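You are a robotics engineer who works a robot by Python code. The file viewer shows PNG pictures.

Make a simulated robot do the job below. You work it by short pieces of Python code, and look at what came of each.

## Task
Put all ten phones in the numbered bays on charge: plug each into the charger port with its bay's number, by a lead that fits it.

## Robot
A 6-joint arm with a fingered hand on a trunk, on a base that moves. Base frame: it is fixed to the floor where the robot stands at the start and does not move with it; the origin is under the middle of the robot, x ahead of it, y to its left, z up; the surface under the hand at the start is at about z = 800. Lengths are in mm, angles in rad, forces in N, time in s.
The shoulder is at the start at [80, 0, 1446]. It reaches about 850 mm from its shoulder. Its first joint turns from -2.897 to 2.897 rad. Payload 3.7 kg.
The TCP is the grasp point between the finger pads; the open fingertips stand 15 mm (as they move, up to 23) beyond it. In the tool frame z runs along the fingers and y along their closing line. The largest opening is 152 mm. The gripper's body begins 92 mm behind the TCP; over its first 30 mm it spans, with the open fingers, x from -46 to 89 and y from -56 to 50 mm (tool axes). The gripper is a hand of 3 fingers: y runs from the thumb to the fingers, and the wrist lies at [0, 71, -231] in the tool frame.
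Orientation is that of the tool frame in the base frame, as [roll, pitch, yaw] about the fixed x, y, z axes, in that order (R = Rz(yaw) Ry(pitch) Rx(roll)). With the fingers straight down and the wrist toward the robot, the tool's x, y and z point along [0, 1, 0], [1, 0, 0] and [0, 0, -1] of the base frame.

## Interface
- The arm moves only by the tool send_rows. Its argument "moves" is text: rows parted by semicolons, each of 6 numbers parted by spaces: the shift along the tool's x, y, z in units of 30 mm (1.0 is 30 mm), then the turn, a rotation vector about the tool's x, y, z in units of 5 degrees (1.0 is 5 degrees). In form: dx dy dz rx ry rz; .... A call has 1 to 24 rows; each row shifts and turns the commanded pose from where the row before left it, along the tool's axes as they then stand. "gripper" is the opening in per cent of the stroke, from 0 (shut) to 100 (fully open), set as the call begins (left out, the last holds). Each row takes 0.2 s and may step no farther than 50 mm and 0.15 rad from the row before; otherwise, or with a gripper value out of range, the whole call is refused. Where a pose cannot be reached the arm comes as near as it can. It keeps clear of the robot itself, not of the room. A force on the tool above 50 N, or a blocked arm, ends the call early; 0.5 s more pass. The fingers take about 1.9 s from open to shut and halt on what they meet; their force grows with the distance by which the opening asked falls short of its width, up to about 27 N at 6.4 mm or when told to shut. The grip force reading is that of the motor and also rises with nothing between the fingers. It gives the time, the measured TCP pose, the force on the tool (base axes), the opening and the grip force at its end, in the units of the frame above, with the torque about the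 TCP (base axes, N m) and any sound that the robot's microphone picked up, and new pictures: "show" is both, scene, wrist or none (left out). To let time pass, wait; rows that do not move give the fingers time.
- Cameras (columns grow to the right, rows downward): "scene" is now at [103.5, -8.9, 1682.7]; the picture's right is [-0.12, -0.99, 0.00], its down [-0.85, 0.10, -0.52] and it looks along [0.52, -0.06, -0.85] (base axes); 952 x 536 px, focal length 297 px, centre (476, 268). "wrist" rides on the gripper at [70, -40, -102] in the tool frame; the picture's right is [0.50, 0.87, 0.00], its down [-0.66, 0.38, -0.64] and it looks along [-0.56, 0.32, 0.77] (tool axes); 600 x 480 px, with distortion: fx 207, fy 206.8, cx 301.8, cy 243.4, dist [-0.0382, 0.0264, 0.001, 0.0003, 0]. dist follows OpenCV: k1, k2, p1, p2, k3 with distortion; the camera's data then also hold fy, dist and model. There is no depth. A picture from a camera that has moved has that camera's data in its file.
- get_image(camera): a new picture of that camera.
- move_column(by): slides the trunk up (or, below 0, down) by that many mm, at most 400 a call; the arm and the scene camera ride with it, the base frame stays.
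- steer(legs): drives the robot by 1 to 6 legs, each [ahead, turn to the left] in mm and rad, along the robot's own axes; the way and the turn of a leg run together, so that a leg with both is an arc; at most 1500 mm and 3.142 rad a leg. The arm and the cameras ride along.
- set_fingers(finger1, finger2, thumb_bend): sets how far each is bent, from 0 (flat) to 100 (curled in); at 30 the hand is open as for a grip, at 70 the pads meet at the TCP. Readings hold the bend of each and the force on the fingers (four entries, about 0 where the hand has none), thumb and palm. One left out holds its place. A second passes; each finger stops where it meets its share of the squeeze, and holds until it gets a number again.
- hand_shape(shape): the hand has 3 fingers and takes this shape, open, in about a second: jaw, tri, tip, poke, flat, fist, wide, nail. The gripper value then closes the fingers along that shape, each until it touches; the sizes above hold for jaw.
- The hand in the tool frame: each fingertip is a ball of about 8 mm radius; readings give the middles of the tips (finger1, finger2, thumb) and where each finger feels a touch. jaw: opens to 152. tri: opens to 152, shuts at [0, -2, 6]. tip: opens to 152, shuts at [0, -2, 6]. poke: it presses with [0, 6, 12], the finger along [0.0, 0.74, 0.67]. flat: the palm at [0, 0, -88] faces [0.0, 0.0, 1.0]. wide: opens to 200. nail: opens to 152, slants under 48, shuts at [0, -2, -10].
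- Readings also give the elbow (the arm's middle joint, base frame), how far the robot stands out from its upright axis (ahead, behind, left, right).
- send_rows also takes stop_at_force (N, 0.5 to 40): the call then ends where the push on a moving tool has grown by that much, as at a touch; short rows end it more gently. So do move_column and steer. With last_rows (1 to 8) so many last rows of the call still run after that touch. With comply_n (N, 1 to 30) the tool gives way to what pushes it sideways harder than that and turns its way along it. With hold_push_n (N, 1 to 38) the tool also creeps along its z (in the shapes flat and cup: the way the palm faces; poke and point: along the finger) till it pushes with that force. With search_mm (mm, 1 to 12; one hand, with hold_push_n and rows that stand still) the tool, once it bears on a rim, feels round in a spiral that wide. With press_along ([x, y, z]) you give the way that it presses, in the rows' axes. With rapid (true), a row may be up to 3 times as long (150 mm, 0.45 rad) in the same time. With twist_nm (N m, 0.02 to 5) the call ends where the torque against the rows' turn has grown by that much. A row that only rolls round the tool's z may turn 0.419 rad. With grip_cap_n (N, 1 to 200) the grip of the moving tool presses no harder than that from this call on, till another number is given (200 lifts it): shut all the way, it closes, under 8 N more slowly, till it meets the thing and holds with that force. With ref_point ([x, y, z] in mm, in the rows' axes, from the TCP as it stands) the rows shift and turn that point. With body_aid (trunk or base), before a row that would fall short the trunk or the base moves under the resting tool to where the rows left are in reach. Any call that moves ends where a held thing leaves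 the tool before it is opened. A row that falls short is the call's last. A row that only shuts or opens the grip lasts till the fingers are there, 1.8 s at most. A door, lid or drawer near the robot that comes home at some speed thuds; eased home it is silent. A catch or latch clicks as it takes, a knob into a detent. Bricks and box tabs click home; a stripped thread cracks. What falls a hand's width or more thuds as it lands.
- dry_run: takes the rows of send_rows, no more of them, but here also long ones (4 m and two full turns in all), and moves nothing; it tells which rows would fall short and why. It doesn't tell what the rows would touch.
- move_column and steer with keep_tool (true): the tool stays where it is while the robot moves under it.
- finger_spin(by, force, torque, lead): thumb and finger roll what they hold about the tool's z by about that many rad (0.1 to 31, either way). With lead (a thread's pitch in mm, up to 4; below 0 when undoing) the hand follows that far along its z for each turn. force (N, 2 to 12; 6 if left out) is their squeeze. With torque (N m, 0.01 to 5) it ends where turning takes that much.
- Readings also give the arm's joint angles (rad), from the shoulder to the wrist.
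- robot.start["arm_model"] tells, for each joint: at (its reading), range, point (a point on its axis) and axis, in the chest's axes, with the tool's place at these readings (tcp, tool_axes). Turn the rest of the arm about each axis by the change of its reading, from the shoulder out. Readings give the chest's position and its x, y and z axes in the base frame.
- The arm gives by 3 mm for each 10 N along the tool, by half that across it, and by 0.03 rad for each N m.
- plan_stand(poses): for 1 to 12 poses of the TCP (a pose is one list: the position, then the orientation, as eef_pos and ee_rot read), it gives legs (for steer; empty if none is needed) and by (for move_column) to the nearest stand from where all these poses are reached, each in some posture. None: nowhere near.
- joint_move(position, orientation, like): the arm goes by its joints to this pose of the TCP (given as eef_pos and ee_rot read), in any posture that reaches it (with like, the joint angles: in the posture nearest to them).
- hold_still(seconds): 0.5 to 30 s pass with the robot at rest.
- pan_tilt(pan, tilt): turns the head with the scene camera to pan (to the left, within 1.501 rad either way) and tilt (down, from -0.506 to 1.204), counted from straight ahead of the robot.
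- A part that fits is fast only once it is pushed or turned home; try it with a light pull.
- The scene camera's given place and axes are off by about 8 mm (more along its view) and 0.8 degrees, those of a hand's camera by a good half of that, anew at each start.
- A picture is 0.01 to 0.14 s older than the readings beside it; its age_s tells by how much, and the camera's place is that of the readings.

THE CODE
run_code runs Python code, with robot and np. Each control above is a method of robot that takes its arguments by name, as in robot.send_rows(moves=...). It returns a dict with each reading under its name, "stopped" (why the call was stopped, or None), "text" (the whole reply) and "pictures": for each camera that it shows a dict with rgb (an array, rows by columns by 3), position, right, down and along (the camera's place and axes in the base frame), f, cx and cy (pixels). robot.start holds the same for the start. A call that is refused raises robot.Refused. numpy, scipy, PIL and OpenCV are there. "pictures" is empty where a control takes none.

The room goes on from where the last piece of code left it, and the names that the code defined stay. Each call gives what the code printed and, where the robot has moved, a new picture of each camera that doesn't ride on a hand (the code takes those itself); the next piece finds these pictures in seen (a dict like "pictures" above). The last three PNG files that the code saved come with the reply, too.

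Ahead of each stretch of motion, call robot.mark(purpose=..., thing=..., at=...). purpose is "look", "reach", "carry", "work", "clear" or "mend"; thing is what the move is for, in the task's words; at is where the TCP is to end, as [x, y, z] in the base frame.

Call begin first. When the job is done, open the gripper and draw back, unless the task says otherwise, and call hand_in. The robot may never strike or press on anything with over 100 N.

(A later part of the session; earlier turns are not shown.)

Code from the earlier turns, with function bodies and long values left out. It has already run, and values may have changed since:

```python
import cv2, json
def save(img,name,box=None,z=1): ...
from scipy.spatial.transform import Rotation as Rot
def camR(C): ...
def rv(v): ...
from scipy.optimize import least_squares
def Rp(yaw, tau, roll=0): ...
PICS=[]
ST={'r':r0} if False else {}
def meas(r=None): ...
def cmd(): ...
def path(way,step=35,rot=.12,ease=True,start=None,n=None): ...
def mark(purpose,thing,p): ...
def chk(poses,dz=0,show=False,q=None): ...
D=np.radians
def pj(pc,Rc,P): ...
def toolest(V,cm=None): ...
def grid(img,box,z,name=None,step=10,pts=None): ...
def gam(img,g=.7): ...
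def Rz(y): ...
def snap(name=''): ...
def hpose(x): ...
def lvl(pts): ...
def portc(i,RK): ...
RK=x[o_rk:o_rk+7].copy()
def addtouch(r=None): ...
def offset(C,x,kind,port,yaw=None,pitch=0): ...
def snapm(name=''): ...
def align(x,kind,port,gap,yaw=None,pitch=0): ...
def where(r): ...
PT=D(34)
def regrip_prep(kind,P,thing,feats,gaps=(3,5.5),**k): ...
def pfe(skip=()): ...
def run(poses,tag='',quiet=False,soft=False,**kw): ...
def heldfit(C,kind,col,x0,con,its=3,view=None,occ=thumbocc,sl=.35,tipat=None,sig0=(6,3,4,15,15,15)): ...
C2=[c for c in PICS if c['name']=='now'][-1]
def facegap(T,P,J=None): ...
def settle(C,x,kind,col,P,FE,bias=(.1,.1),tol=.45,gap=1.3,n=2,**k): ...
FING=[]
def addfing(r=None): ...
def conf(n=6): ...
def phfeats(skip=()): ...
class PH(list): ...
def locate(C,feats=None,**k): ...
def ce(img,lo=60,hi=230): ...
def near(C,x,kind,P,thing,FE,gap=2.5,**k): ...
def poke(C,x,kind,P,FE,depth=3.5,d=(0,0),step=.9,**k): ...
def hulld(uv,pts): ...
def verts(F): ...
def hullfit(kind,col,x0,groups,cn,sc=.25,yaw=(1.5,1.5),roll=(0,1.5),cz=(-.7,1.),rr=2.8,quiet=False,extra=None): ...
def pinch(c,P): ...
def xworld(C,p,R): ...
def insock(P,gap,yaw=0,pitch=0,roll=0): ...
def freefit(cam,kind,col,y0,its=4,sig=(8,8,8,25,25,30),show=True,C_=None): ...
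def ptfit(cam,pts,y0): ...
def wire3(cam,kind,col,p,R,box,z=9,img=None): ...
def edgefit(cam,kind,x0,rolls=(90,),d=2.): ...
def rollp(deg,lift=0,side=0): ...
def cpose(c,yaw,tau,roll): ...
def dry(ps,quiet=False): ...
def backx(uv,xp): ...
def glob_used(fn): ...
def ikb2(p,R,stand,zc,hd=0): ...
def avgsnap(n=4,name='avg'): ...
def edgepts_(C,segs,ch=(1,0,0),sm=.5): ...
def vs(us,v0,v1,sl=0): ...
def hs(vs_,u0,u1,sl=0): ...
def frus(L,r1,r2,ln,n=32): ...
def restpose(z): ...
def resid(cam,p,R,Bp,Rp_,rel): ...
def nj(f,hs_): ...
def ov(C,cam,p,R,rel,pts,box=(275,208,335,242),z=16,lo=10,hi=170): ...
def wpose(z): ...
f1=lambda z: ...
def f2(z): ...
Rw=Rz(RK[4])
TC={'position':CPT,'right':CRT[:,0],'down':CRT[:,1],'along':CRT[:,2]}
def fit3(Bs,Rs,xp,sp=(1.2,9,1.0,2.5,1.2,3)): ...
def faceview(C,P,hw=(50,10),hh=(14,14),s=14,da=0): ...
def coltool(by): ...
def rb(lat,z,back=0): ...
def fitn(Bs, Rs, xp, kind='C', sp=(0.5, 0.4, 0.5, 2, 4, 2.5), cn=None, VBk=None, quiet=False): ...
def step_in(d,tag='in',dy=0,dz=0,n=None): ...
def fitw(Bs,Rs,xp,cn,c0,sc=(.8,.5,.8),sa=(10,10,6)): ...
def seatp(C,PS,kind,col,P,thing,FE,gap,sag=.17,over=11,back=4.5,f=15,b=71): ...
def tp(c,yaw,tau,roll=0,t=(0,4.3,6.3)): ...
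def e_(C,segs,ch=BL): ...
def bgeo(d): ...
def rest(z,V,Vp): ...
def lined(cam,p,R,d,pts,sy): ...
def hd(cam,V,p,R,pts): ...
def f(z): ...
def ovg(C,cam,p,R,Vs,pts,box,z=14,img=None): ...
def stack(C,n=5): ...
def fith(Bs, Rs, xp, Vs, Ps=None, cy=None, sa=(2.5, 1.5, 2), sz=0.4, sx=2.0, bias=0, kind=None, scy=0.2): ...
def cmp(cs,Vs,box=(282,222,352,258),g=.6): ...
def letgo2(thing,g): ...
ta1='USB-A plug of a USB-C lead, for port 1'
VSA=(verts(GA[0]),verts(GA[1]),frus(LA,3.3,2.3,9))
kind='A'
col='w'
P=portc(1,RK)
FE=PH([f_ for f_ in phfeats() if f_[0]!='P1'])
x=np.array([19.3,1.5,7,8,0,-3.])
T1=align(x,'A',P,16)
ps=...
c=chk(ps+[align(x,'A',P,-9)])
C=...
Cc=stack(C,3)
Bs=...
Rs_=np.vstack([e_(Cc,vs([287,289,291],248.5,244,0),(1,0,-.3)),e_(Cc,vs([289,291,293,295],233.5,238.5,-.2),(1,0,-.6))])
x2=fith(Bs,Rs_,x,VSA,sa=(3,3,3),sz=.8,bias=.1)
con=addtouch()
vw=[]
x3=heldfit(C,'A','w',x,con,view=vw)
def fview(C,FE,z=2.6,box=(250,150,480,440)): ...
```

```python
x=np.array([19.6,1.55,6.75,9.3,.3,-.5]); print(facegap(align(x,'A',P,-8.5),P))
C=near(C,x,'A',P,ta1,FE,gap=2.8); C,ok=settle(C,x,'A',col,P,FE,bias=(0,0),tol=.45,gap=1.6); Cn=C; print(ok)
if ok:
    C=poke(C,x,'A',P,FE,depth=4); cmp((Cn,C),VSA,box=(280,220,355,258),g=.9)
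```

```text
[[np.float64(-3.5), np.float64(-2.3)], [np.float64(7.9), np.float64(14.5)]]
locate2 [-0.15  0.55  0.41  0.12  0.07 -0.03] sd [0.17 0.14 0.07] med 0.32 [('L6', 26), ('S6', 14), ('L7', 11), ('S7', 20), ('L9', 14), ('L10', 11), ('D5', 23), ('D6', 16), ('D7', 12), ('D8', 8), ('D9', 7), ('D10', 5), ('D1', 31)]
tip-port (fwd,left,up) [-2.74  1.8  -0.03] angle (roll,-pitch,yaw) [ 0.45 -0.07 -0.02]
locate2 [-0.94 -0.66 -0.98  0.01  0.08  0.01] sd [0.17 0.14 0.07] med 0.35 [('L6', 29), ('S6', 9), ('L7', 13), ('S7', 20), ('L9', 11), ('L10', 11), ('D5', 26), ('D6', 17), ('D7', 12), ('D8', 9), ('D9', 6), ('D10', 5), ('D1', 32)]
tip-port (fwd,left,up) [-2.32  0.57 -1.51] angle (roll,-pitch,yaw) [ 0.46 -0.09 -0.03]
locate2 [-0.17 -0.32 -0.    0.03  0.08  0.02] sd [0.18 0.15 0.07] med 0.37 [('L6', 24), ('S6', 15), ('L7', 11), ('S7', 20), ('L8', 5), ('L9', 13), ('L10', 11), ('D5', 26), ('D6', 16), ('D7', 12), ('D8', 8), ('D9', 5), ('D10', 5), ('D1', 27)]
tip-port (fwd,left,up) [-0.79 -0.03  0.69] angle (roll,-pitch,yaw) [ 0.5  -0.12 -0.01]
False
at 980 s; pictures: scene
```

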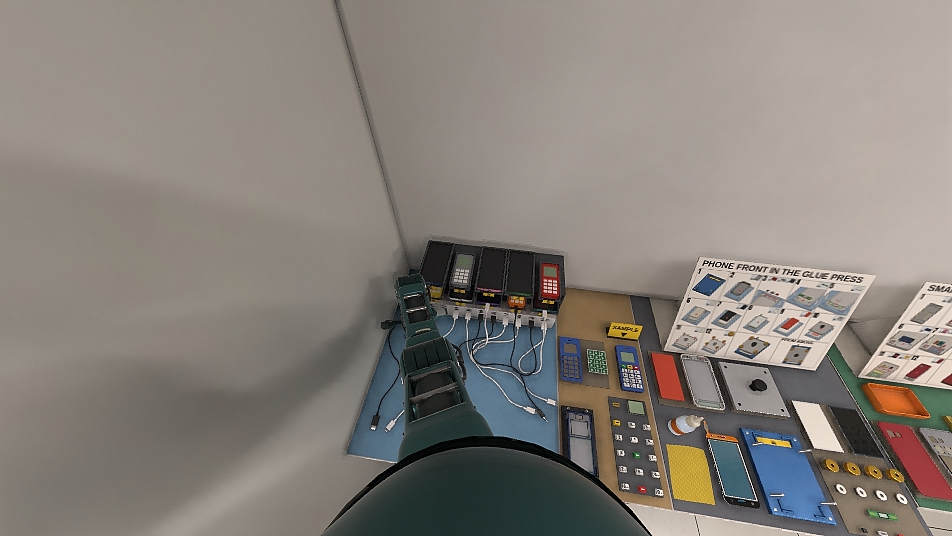

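```python
C=poke(C,x,'A',P,FE,depth=4,d=(0,-.45)); cmp((Cn,C),VSA,box=(280,220,355,258),g=.9)
```

```text
F [-2.92 -0.05 -0.78] T [ 0.01  0.   -0.01] acts at y,z [-3. -1.]
None
locate2 [-0.43 -0.76  0.05 -0.03  0.13  0.03] sd [0.18 0.15 0.06] med 0.43 [('L6', 26), ('S6', 16), ('L7', 9), ('S7', 20), ('L8', 6), ('L9', 11), ('L10', 11), ('D5', 26), ('D6', 17), ('D7', 12), ('D8', 9), ('D9', 6), ('D10', 5), ('D1', 27)]
tip-port (fwd,left,up) [ 1.22 -0.76 -0.15] angle (roll,-pitch,yaw) [ 0.43 -0.07 -0.05]
touch [array([4.4, 6.5, 7.7]), array([ 6.8, -9. ,  6.8])] tips [array([ 0.1, 13.3, 12.9]), array([  3.6, -14.9,  11.6])] [13.9, 13.8]
at 982 s; pictures: scene, a.png
```

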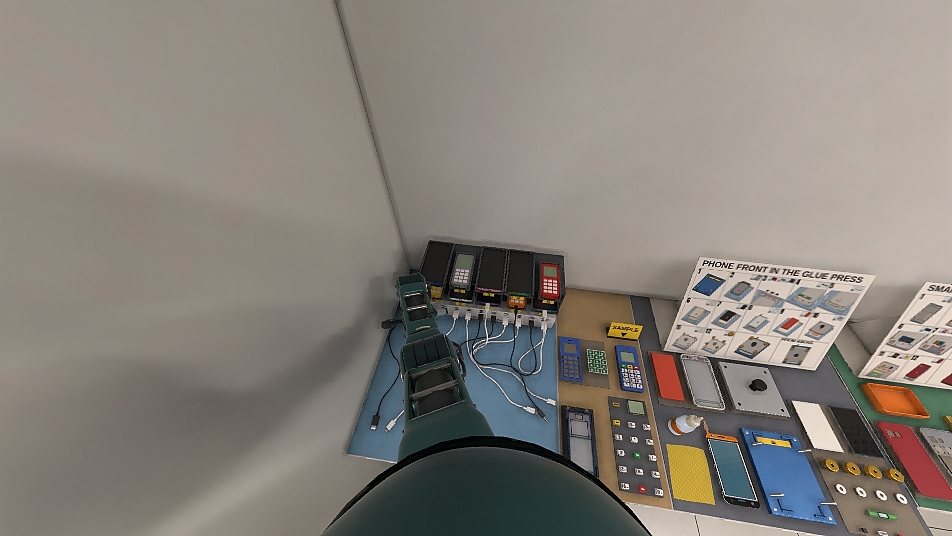

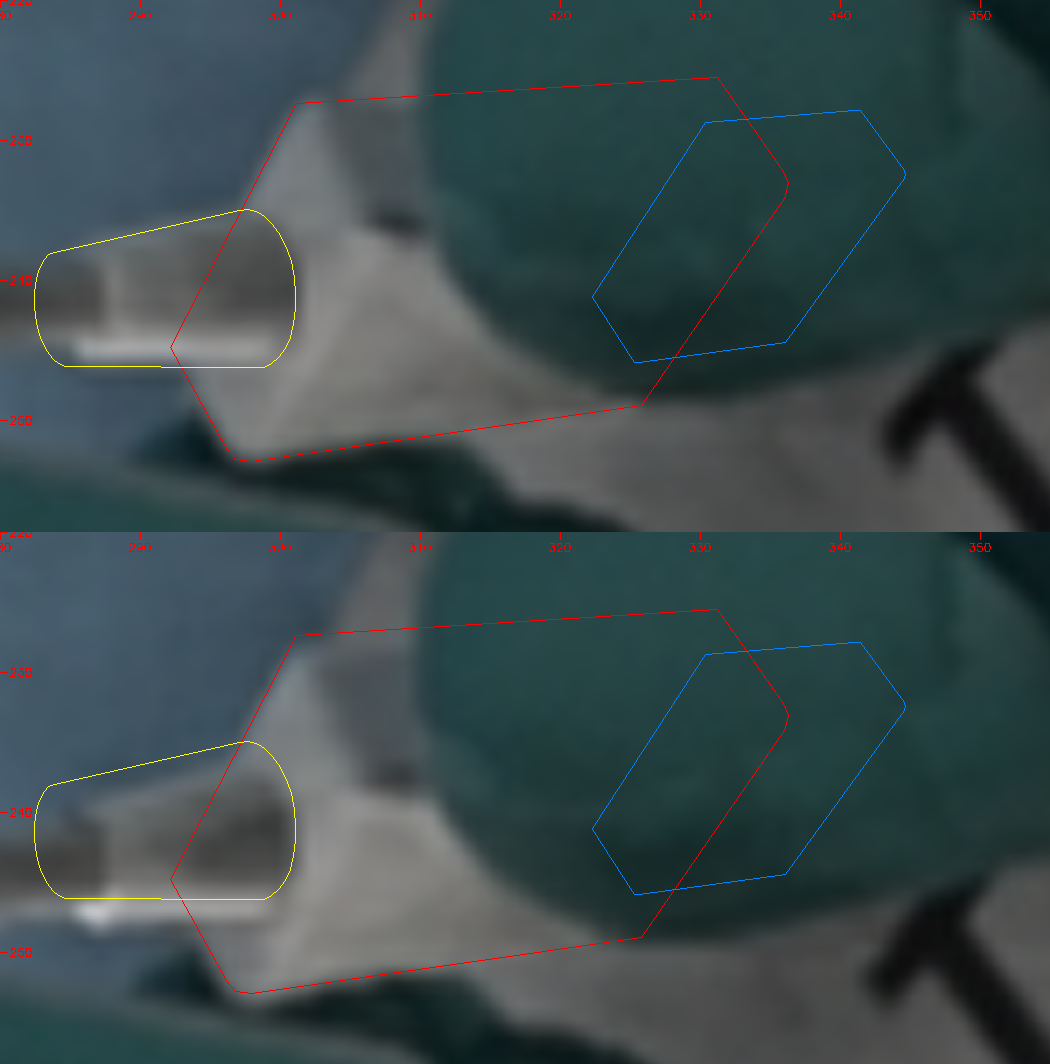

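```python
C1=C; C=step_in(2.2,dy=.4,dz=-1.2,n=3); cmp((C1,C),VSA,box=(280,220,355,258),g=.9)
```

```text
F [-5.42 -1.5  -0.08] T [ 0.03 -0.04 -0.07] acts at y,z [-13.   7.]
None [13.9, 15.5] [73.0, 71.0] [array([3.9, 7.3, 8.1]), array([ 8. , -8.9,  6.3])] [array([-0.2, 12.4, 13.7]), array([  3.2, -15.7,  12.6])]
tip-port (fwd,left,up) [ 2.62 -0.92 -2.07] angle (roll,-pitch,yaw) [ 0.23  0.19 -0.3 ]
at 983 s; pictures: scene, a.png
```

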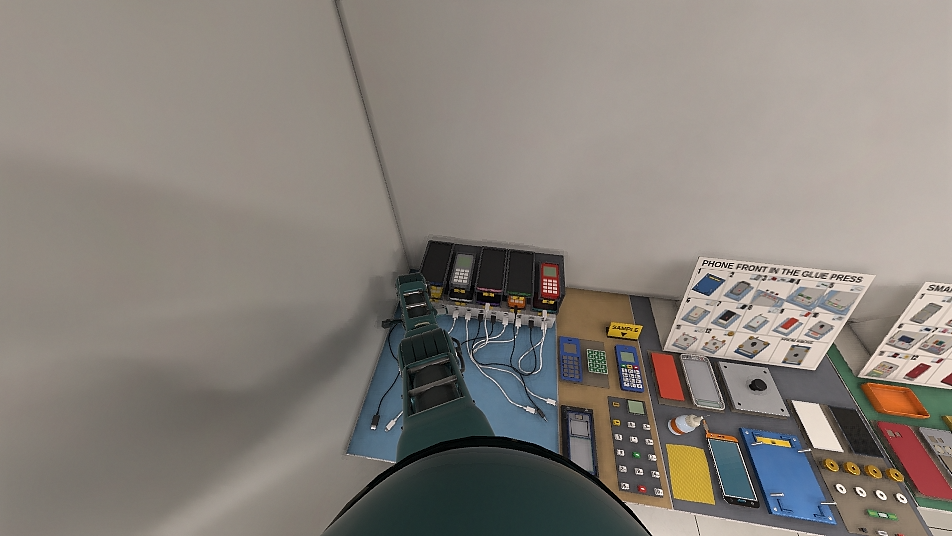

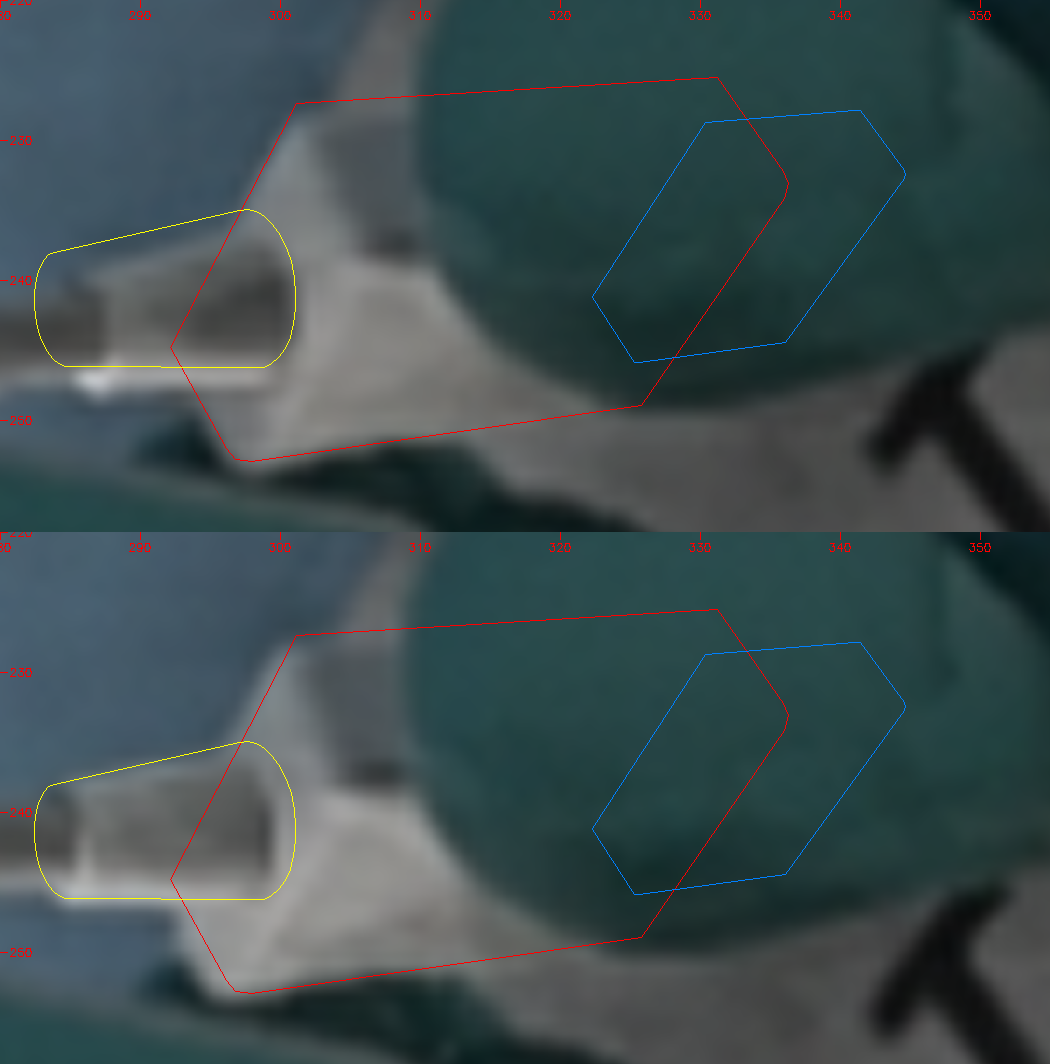

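```python
Cc=stack(C,3)
Bs=np.vstack([e_(Cc,vs([303,305,307],225,230.5,0),(1,0,-.3)),e_(Cc,hs([230,232,234],295.5,301,-.45),(1,0,-.3)),e_(Cc,vs([299,302,305,308,311],256,250.5,-.14),(1,0,0)),e_(Cc,hs([250.5,252],290.5,297,.6),(1,0,0))])
Rs_=np.vstack([e_(Cc,vs([285,287,289,291],249,244,0),(1,0,-.3)),e_(Cc,vs([287,289,291,293],235,240.5,-.2),(1,0,-.6))])
cy=np.array([5.8,-1.1,7.2]); xs=fith(Bs,Rs_,x+[-.8,0,0,4,2,0],VSA,cy=cy,sa=(3,6,4),sz=.8,sx=.8,bias=.1,scy=.4); offset(C,xs,'A',P)
vw=[]; x3=heldfit(C,'A','w',xs,cy,view=vw); offset(C,x3,'A',P)
save(ovg(Cc,TC,*hpose(xs),VSA,np.vstack([Bs,Rs_]),(280,215,355,265),z=12,img=gam(C['rgb'],.9)),'a.png')
```

```text
noise 1.1104623821836057
[18.84  0.52  5.79  6.67 -2.62 -1.06  0.12] tip [27.67  1.55  5.38] [0.38 1.03 1.02] was [27.45  3.6   7.11] [-0.3  0.8  1.9  0.  -0.2 -0.2  0.  -0.2 -0.3 -0.   0.6  0.1  0.3 -0.1 -0.1 -0.   0.1 -0.1  0.1 -0.1 -0.4] [ 0.  -0.3 -0.2 -2.2 -0.8 -0.1  0.1]
tip-port (fwd,left,up) [ 1.67 -2.19 -3.49] angle (roll,-pitch,yaw) [-0.28  3.15 -2.89]
photo [18.66  1.85  8.15 12.23  4.79  5.11] rms 8.7 contact [-13.2  -0.1   0.2]
tip-port (fwd,left,up) [ 1.72 -0.04  0.04] angle (roll,-pitch,yaw) [ 5.95 -4.2   2.79]
at 983 s; pictures: a.png
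```

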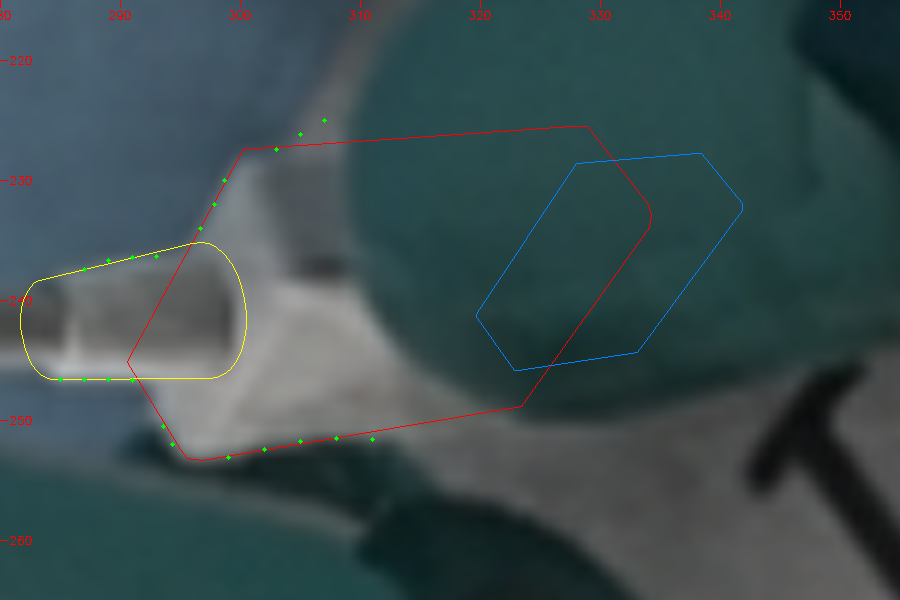

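```python
def step_piv(d,dy=0,dz=0,pitch=0,roll=0,yaw=0,n=3,tag='in'):
    p,R=cmd(); Tt=PICS[-1].get('T') or toolest(PICS[-1]); pv=P+(p-C['T'][0]); ps=[]
    for s in list(np.linspace(0,1,n+1)[1:])+[1,1,1]:
        Q=rv(Rw[:,1]*D(pitch*s))@rv(Rw[:,0]*D(roll*s))@Rz(D(yaw*s)); ps.append((pv+Q@(p-pv)+Rw@np.array([d,dy,dz])*s,Q@R))
    r=run(ps,tag,quiet=True); where(r); print(r.get('heard'),r['finger forces'][:2],r['bend'][:2],lvl(r['touch'][:2]),lvl(r['fingertips'][:2]))
    C_=snapm(tag); locate(C_,FE,quiet=True); offset(C_,x,kind,P); return C_
x=x3[:6].copy(); C1=C; C=step_piv(1.8,dy=.2,dz=1.1,roll=-4.5)
t=np.mean(lvl(ST['r']['touch'][:2]),0); x3=heldfit(C,'A','w',x,t,view=vw); offset(C,x3,'A',P); cmp((C1,C),VSA,box=(280,220,355,258),g=.9)
```

```text
F [-6.38 -1.76 -0.13] T [-0.02 -0.04 -0.07] acts at y,z [-11.   6.]
None [14.2, 16.1] [73.0, 70.0] [array([4.5, 5.7, 8.6]), array([ 8.3, -8.4,  6.4])] [array([-0.2, 12.4, 13.7]), array([  3.9, -15.7,  11.3])]
tip-port (fwd,left,up) [ 3.18 -0.01  0.7 ] angle (roll,-pitch,yaw) [ 1.64 -4.03  2.98]
photo [18.43  1.63  7.96 13.51  3.73  6.2 ] rms 9.2 contact [-12.4  -0.    0.4]
tip-port (fwd,left,up) [ 2.91 -0.02  0.35] angle (roll,-pitch,yaw) [ 2.75 -2.84  4.2 ]
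at 984 s; pictures: scene, a.png
```

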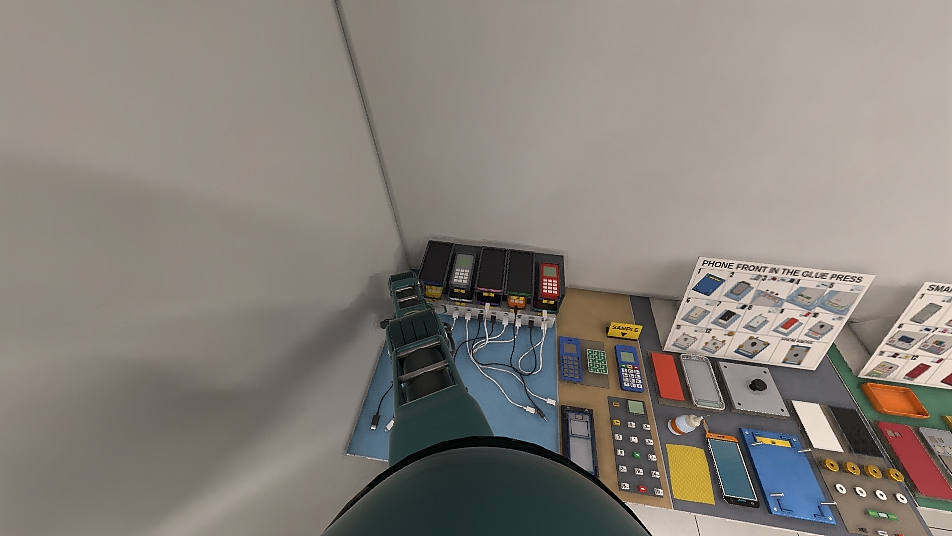

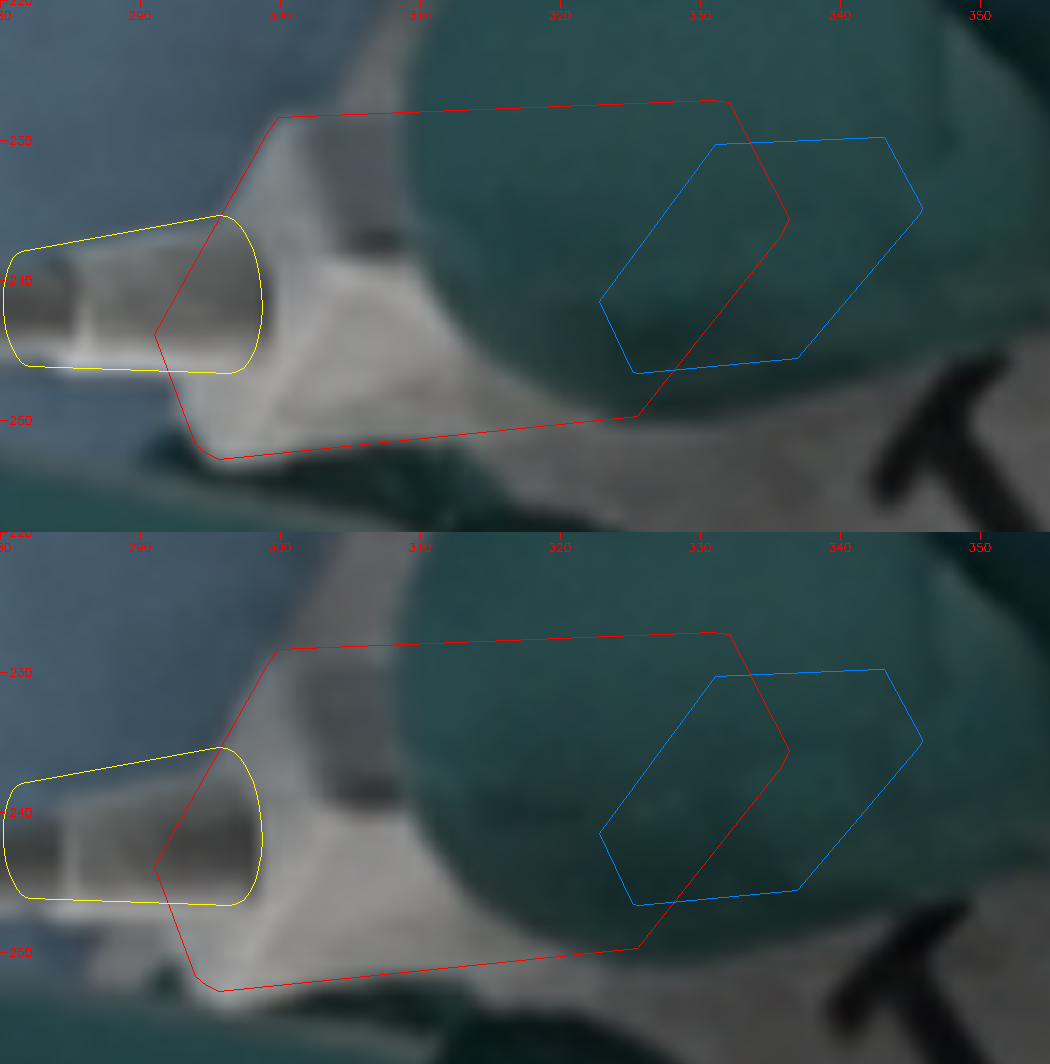

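```python
print(facegap(C['T'],P)); x=x3[:6].copy(); C1=C; C=step_piv(1.6,dy=.3,dz=.4,roll=-1.5,n=2)
t=np.mean(lvl(ST['r']['touch'][:2]),0); x3=heldfit(C,'A','w',x,t,view=vw); offset(C,x3,'A',P); cmp((C1,C),VSA,box=(280,220,355,258),g=.9); print(facegap(C['T'],P))
```

```text
[[np.float64(0.7), np.float64(1.6)], [np.float64(12.4), np.float64(18.9)]]
F [-4.34 -0.68 -0.86] T [ 0.01  0.   -0.04] acts at y,z [-9. -0.]
None [14.0, 15.2] [73.0, 70.0] [array([4.3, 5.2, 8.2]), array([ 6.8, -8.4,  5.9])] [array([-0.2, 12.4, 13.7]), array([  3.9, -15.7,  11.3])]
tip-port (fwd,left,up) [ 3.34 -0.48  1.1 ] angle (roll,-pitch,yaw) [ 1.72 -2.82  4.17]
photo [17.01  0.32  6.65  9.67 -1.37  7.55] rms 9.8 contact [-11.6   0.    0.1]
tip-port (fwd,left,up) [ 1.74 -2.29 -0.84] angle (roll,-pitch,yaw) [ 2.93  1.89 -0.16]
[[np.float64(0.2), np.float64(1.1)], [np.float64(12.0), np.float64(18.6)]]
at 986 s; pictures: scene, a.png
```

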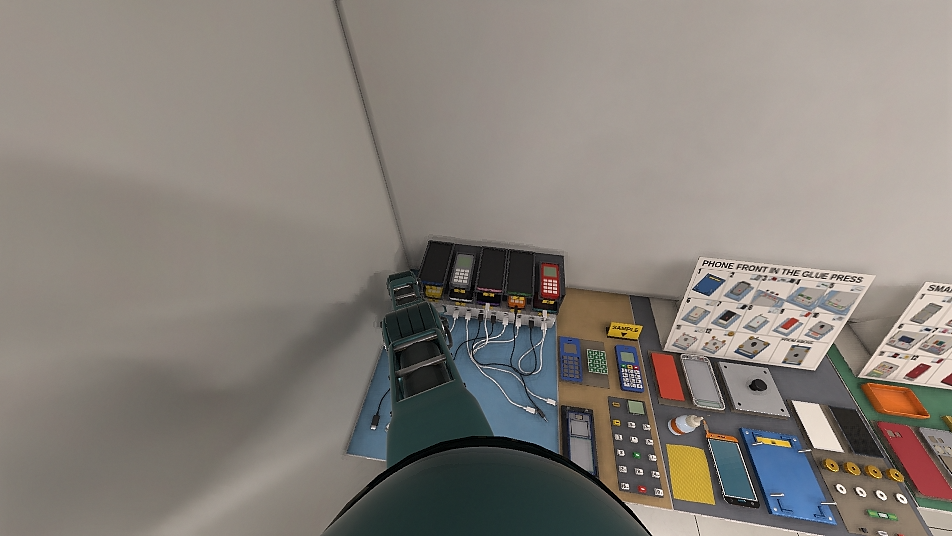

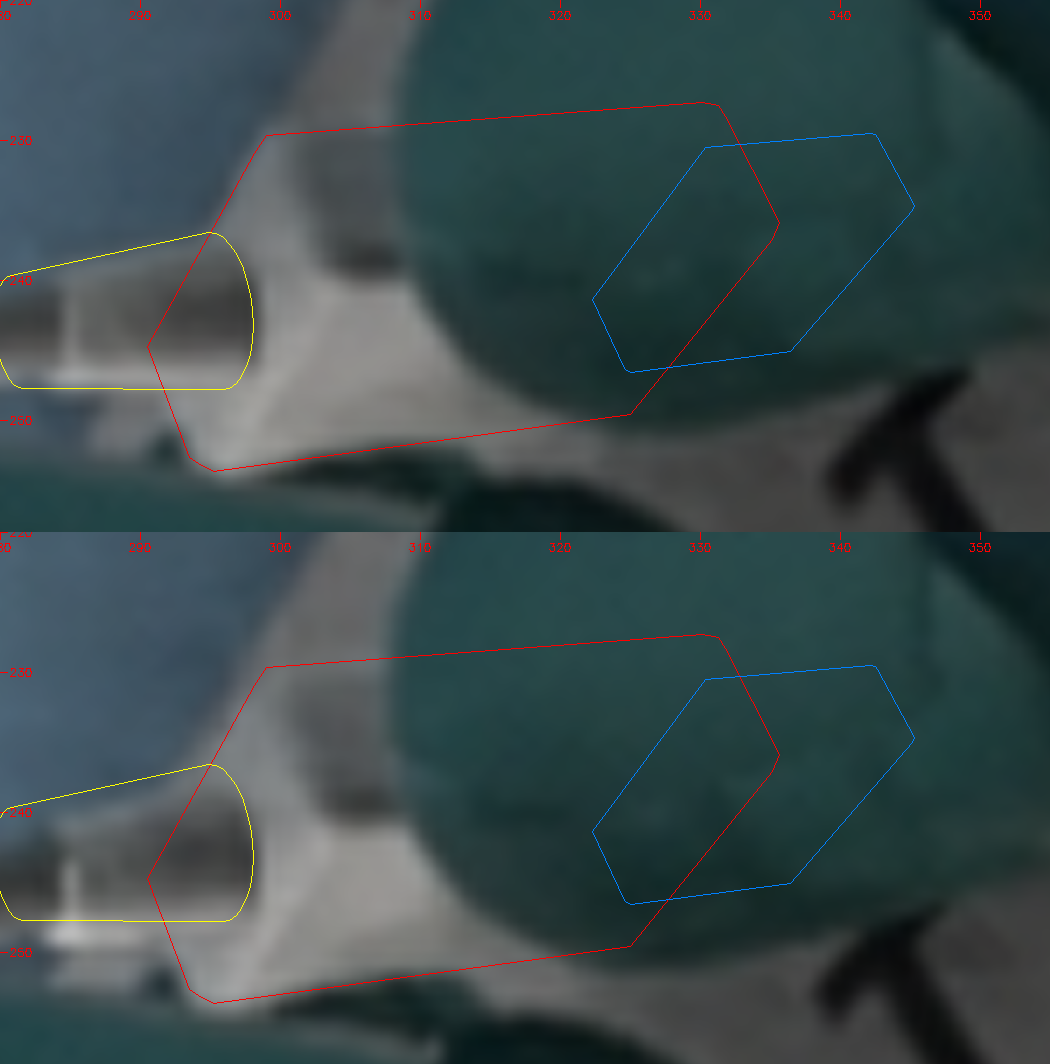

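```python
C,y,PS=regrip_prep('A',P,ta1,FE,gaps=(4,6)); print(y)
```

```text
let go t 987.7 stop None p [713.56 605.19 855.7 ] err [-3.06 -0.97 -2.23] rerr [ 0.39  0.05 -0.31] F [0.19 0.74 0.3 ] ff [0.0, 0.1, 0.1, 0.1, 0.0, 0.0] zc 1428.4
fingers None [65.0, 65.0, 100.0] [(20.2, 2.5), (19.9, 3.3), (-28.2, -39.1)] [0.0, 0.0, 0.0, 0.0, 0.0, 0.0]
[62.0, 62.0, 100.0] [(24.3, 5.6), (23.2, 5.8), (-30.1, -39.5)]
locate2 [-1.06 -0.4  -0.06  0.14 -0.02 -0.08] sd [0.12 0.13 0.09] med 0.37 [('L1', 14), ('L2', 17), ('L6', 13), ('L8', 22), ('L9', 22), ('L10', 11), ('P2', 13), ('D5', 24), ('D6', 13), ('D7', 10), ('D8', 6), ('D1', 11)]
[(np.float64(30.5), [4.3, 2.3, -2.0, -0.1, 0.1, 7.8]), (np.float64(28.6), [5.0, 1.9, 0.5, -0.1, 0.1, -2.8]), (np.float64(27.3), [2.9, -5.1, 14.6, -0.0, 0.0, 0.9])]
[ 4.31  2.31 -2.02 -0.15  0.09  7.77]
at 990 s; pictures: scene, a.png
```

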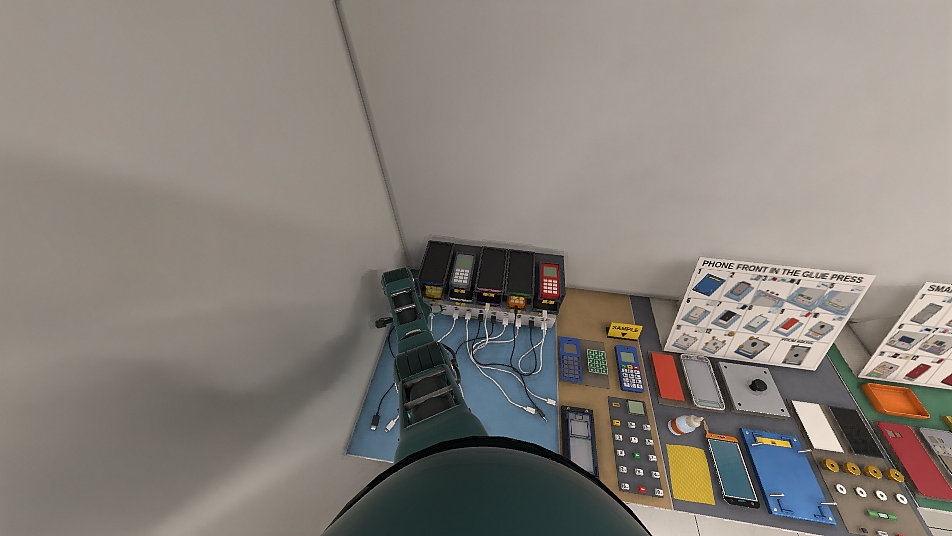

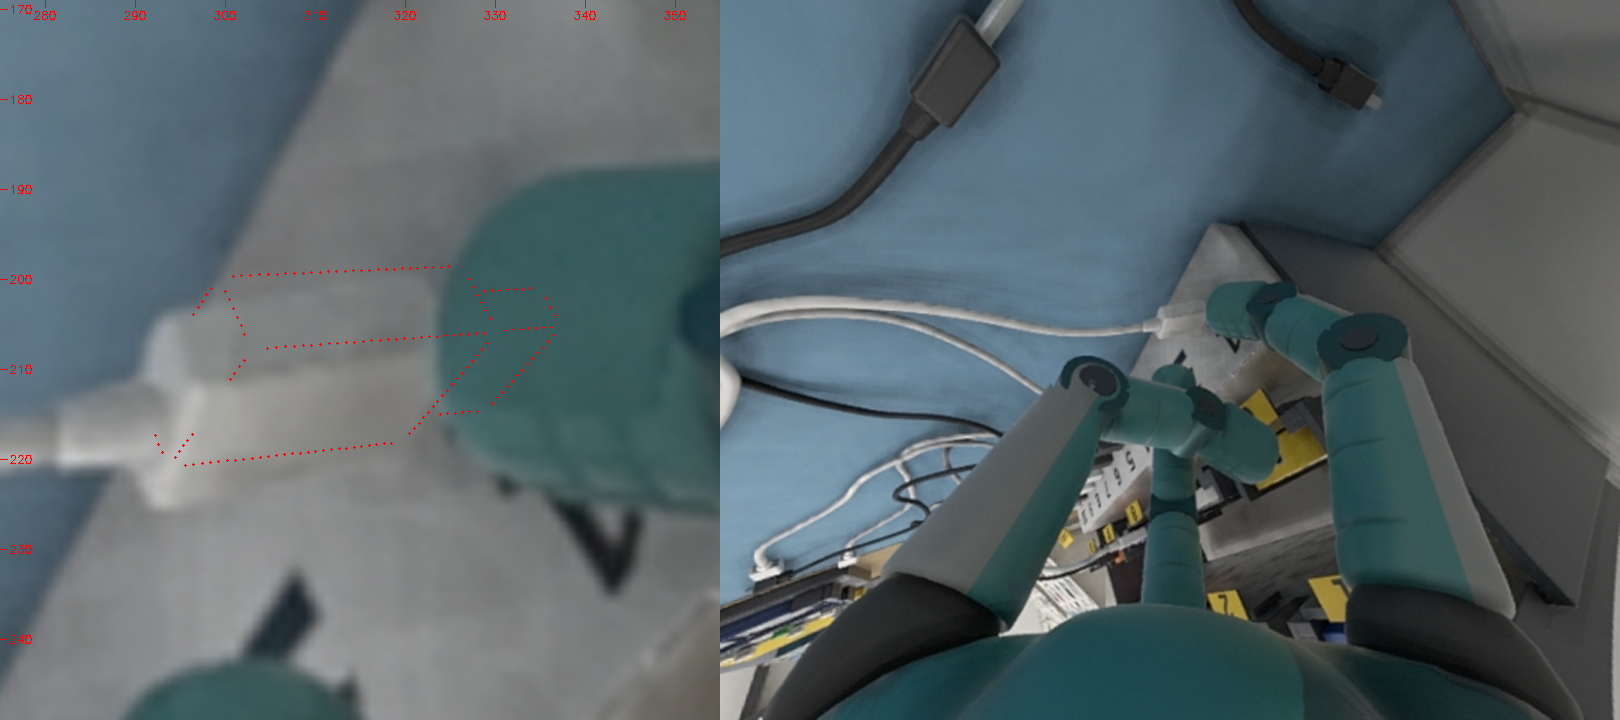

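```python
import inspect
import types
fs=[k for k,v in globals().items() if isinstance(v,types.FunctionType)]
s=''
for k in fs[:fs.index('gripoff')]:
    try: s+=k+str(inspect.signature(globals()[k]))+' | '
    except Exception as e: pass
print(s[:7000])
```

```text
save(img, name, box=None, z=1) | camR(C) | Kof(C) | ray(C, u, v) | onz(C, u, v, z) | proj(C, P) | tri(obs) | rv(v) | fk(q, pts=False) | Rtool(yaw, tau) | pose6(p, R) | endstand(legs, x=0, y=0, h=0) | ps_(ps, tag) | bn(p) | onb(C, u, v, bw) | ona(C, u, v, aw) | least_squares(fun, x0, jac='2-point', bounds=(-inf, inf), method='trf', ftol=1e-08, xtol=1e-08, gtol=1e-08, x_scale=None, loss='linear', f_scale=1.0, diff_step=None, tr_solver=None, tr_options=None, jac_sparsity=None, max_nfev=None, verbose=0, args=(), kwargs=None, callback=None, workers=None) | ik(p, R, qi, n=60) | margin(q) | ikb(p, R, stand, zc, qi=None, hd=0) | brief(r) | rz(r) | f1(z) | f2(z) | Tof(r) | fplane(u, v, k, off) | Rp(yaw, tau, roll=0) | upd(r) | meas(r=None) | cmd() | path(way, step=35, rot=0.12, ease=True, start=None, n=None) | torows(poses, start=None) | status(r, tag='') | run(poses, tag='', quiet=False, soft=False, **kw) | dry(ps, quiet=False) | mark(purpose, thing, p) | snap(name='') | chest(r=None) | chk(poses, dz=0, show=False, q=None) | hd(cam, V, p, R, pts) | base(r=None) | ortho(C, a0, a1, b0, b1, z, s, grid=50) | u2(x, y) | up(img, u, v, h, z) | darkc(img, u, v, h=14, z=4) | yelc(img, u, v, h=40, z=3) | fn(skip=()) | mkcam(pc, Rc, rgb=None) | pj(pc, Rc, P) | toolest(V, cm=None) | grid(img, box, z, name=None, step=10, pts=None) | gam(img, g=0.7) | unpack(x) | camof(i) | sph(cam, c, rad, n=36) | parts(kind, dim) | hit(o, X, c, hs, shr=0.0) | edgeset(cam, kind, dim, p, R, ds=1.2, inner=False) | edgepts(cam, kind, dim, p, R, E,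 local=False) | samp(img, uv) | isblue(c) | isteal(c) | findedges(cam, uv, nn, rng, mode='mat') | Rz(y) | drawplug(im, cam, kind, dim, p, R, box, z, col=(255, 0, 0)) | plugview(cam, kind, dim, p, R, h=32, z=5, g=0.75) | ppose(n, x, dim, zt) | rs(x) | pinchoff(kind) | gpose(pin, yaw, kind, tau=None) | fingers(**k) | wcam(C, cm=None) | fitflat(cam, kind, x, zt=None, rngs=(4, 3, 2, 1.5, 1.2), mode='mat') | line(p0, R, offs) | hs(vs_, u0, u1, sl=0) | tipsim(C, box=(250, 160, 410, 290), z=5) | onzb(cam, u, v, z) | rebase(C, w=0.6) | fmask(img, dil=1) | edgeset2(cam, kind, dim, p, R, ds=0.8) | edgepts2(cam, kind, dim, p, R, E, local=False) | prep(cam) | find2(cam, uv, nn, rng, thr=7) | LT() | hpose(x) | tcam(C) | fithand(cam, kind, x, prior, sig, rngs=(3, 2.5, 2, 1.5, 1.2, 1.2), kp=(), verbose=False) | handview(cam, kind, x, box=(270, 210, 360, 280), z=9, g=0.65) | lvl(pts) | KP(kind) | seedfit(kind, pts, prior, sig) | seedflat(cam, kind, uv_rear, uv_front) | fitflat2(cam, kind, x, rngs=(2.5, 2, 1.5, 1.2, 1.2), zt=None) | view2(cam, kind, p, R, h=32, z=7, g=0.7) | gp(x, kind, dyaw=0, lat=0, fwd=None, tau=None) | press(n, rows, dirw, **kw) | portc(i, RK) | rectpts(c, yaw, w, h, n=(7, 3)) | rectuv(cam, X, T, N) | bcam(v, he, d) | pack() | blocks(x, rng) | f(z) | fitheld(C, kind, x, con, rngs=(1.5, 1.2, 1.2, 1.2), pts=None, sig_lat=0.35, prior=None, sig=(6, 5, 4, 12, 15, 12)) | heldview(C, kind, x, box=(285, 215, 355, 275), z=12) | addtouch(r=None) | align(x, kind, port, gap, yaw=None, pitch=0) | locate(C, feats=None, **k) | offset(C, x, kind, port, yaw=None, pitch=0) | setcmd_true(C) | letgo(g=17, side=0, extra=()) | socketfit(C, kind, port, x0=(4.0, 0, 0), yaw=None, rngs=(2.5, 2, 1.5, 1.2), pitch=0) | padpose(PS, kind, back=None, yaw=None, tau=None) | hover(kind, x, thing, via=(),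 h=36, dyaw=0, lat=0, gripper=True, step=38, rot=0.135) | look(kind, x, h=45, z=7) | down(kind, x, dyaw=0, lat=0, n=4) | closelift(kind, thing, h=36, d=(0, 0)) | autofit(C, kind, con, x0=None, spread=1.0) | score(cam, kind, y, tol=1.2) | showheld(C, kind, x, others=()) | footprint(im, G, kind, a1, b1, s, rho=None) | orthob(cam, a0, a1, b0, b1, z, s, grid_=20) | topview(cam, G, kind, z=None, h=70, s=5) | down2(kind, x, dyaw=0, lat=0, fwd=None, n=1.5, ahead=0, up=0.7) | carry(x, kind, port, via, thing, gap=14, step=38, rot=0.125, yaw=None, pitch=0, go=True) | portview(C, x, kind, port, box=(270, 185, 390, 285), z=7, wh=None) | tipoff(C, x, kind, port, yaw=None, pitch=0) | step(d, tag='step', n=1, **kw) | bright(img) | mf(r) | turnabout(piv, rvec, d=(0, 0, 0), T=None) | piv(p, R, pv, deg, d=(0, 0, 0), roll=0) | wscore(cam, kind, p, R, rng=1.0) | sockauto(C, kind, port, gaps=(2, 4.5), yaws=(-16, -8, 0, 8, 16), pits=(0, 7, 14), yaw=None, pitch=0) | 
at 990 s; pictures: none, as the robot has not moved
```

```python
print(meas(),ST['r'].get('t') if 'r' in ST else None)
save(gam(C['rgb'],.8),'a.png',z=2)
wire3(C,'A','w',*insock(P,6.0),box=(270,190,370,270),z=10)
```

```text
(array([714.04, 605.32, 855.8 ]), array([[ 0.18,  0.86,  0.49],
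       [ 0.98, -0.11, -0.16],
       [-0.08,  0.51, -0.86]])) 989.6
at 990 s; pictures: a.png
```

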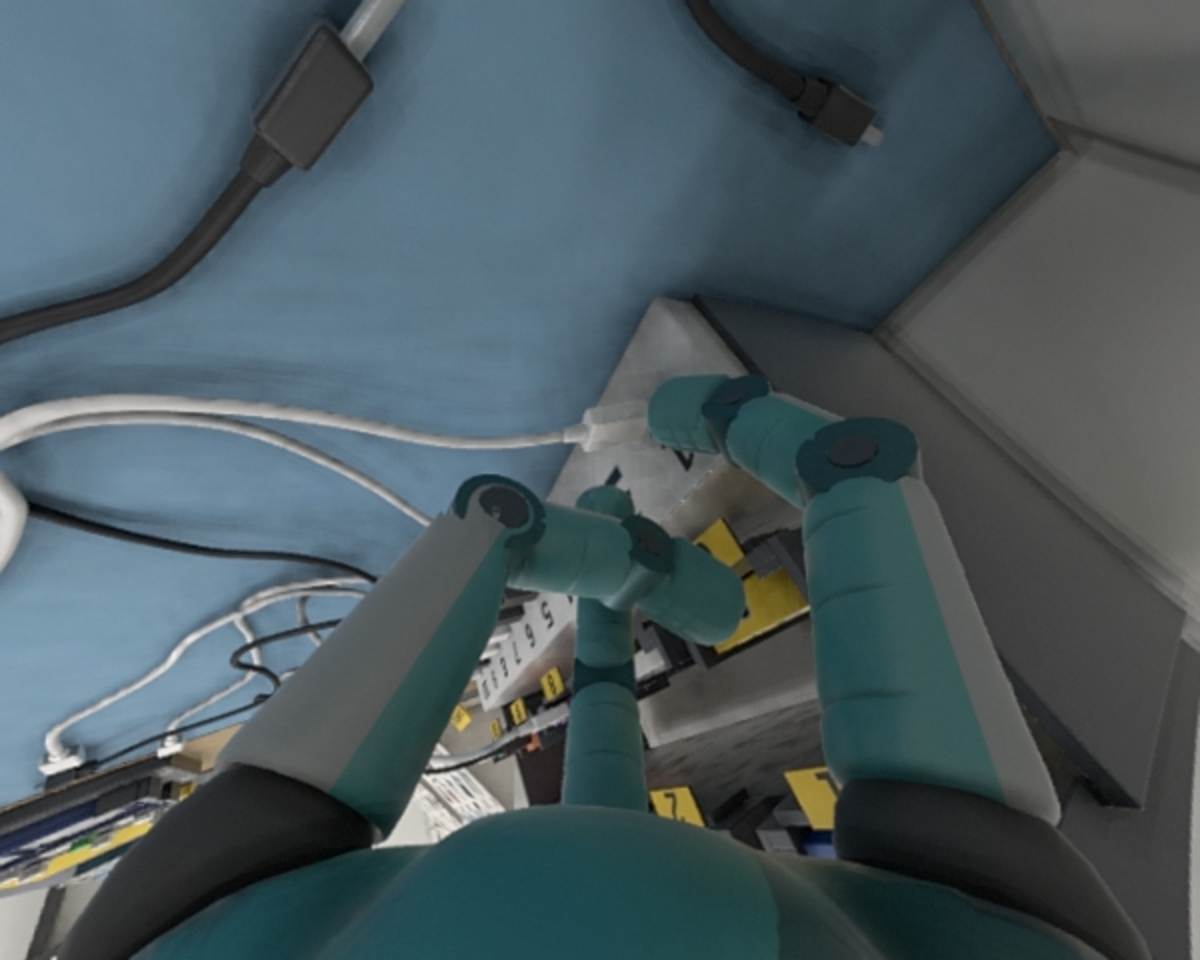

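```python
Cs=stack(C,6)
box=(272,190,342,240)
ims=[grid(ce(Cs['rgb'].astype(np.uint8),70,190),box,12)]
print(Cs.keys(), Cs['rgb'].dtype)
ims.append(wire3(C['cam'],'A','w',*insock(P,6.5),box=box,z=12,img=ce(Cs['rgb'].astype(np.uint8),70,190)))
save(np.vstack(ims),'a.png')
```

```text
noise 1.1303984279649564
dict_keys(['position', 'right', 'down', 'along', 'f', 'cx', 'cy', 'fy', 'dist', 'model', 'age_s', 'rgb', 'r', 'name', 'cmd', 'cam2', 'T', 'cam']) float64
at 990 s; pictures: a.png
```

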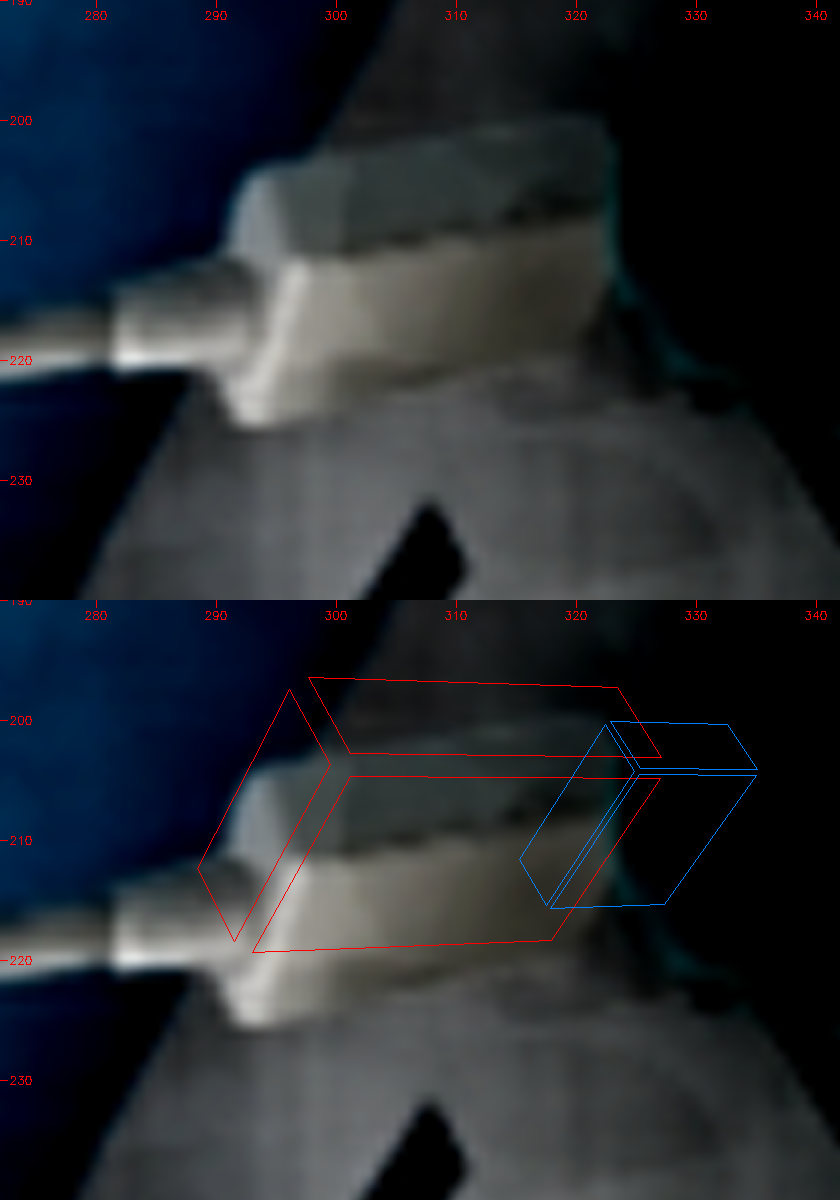

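```python
print(len(VSA),[v.shape for v in VSA])
fview(C,FE)
```

```text
3 [(24, 3), (24, 3), (64, 3)]
at 990 s; pictures: none, as the robot has not moved
```

```python
C=locate(C,FE)
im0=fview(C,FE,z=3.5,box=(250,150,450,370))
cam=C['cam']
Bs=np.array([(294,204.2),(297,203.3),(305,201.8),(310,201),(315,200.3),(319,199.8),(291.3,208),(290.8,211),(291.2,223.5),(293,225.6),(296,225),(300,224),(305,222.9),(310,221.9),(314,221.2)],float)
Rs=np.array([(284,213.2),(288,212),(284,220.8),(288,220.6),(281.3,218)],float)
def pose(y):
    R=Rw@Rot.from_euler('ZYX',[y[1],-y[2],y[5]],degrees=True).as_matrix(); return P+Rw@[0,y[3],y[4]]-R[:,0]*y[0],R
def ff(y,sg):
    p,R=pose(y); return np.r_[hd(cam,VSA[0],p,R,Bs)/.3,hd(cam,VSA[2],p,R,Rs)/.4,y[3]/sg,y[4]/sg,y[5]/6,y[1]/10,y[2]/10]
ims=[]
for sg in (.3,1.5):
    so=least_squares(ff,[6.5,5,0,0,0,0],args=(sg,),jac=lambda y,sg:nj(lambda z:ff(z,sg),[.1,.3,.3,.1,.1,.3])(y)); print(so.x.round(2),so.fun.round(1))
    ims.append(wire3(cam,'A','w',*pose(so.x),box=box,z=10,img=ce(Cs['rgb'].astype(np.uint8),60,190)))
save(np.vstack(ims),'a.png'); save(im0,'b.png')
```

```text
locate2 [-1.06 -0.4  -0.06  0.14 -0.02 -0.08] sd [0.12 0.13 0.09] med 0.37 [('L1', 14), ('L2', 17), ('L6', 13), ('L8', 22), ('L9', 22), ('L10', 11), ('P2', 13), ('D5', 24), ('D6', 13), ('D7', 10), ('D8', 6), ('D1', 11)]
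[ 6.56  8.42 -3.84 -0.22  0.06 -0.32] [-0.9 -0.2  0.3  0.1 -0.3 -0.9  3.2  1.6  0.3  0.4 -0.3 -0.6 -0.5 -0.   0.6 -0.8 -1.   0.1  0.4 -4.8 -0.7  0.2 -0.1  0.8 -0.4]
[ 6.26  3.63 -7.39 -2.87 -1.95 -2.42] [-0.2 -0.7  0.1  0.1 -0.2 -0.6  3.5  1.3 -0.9 -0.2 -0.4 -0.6 -0.4  0.1  0.9 -0.9 -1.1  0.4  0.7 -3.6 -1.9 -1.3 -0.4  0.4 -0.7]
at 990 s; pictures: a.png, b.png
```

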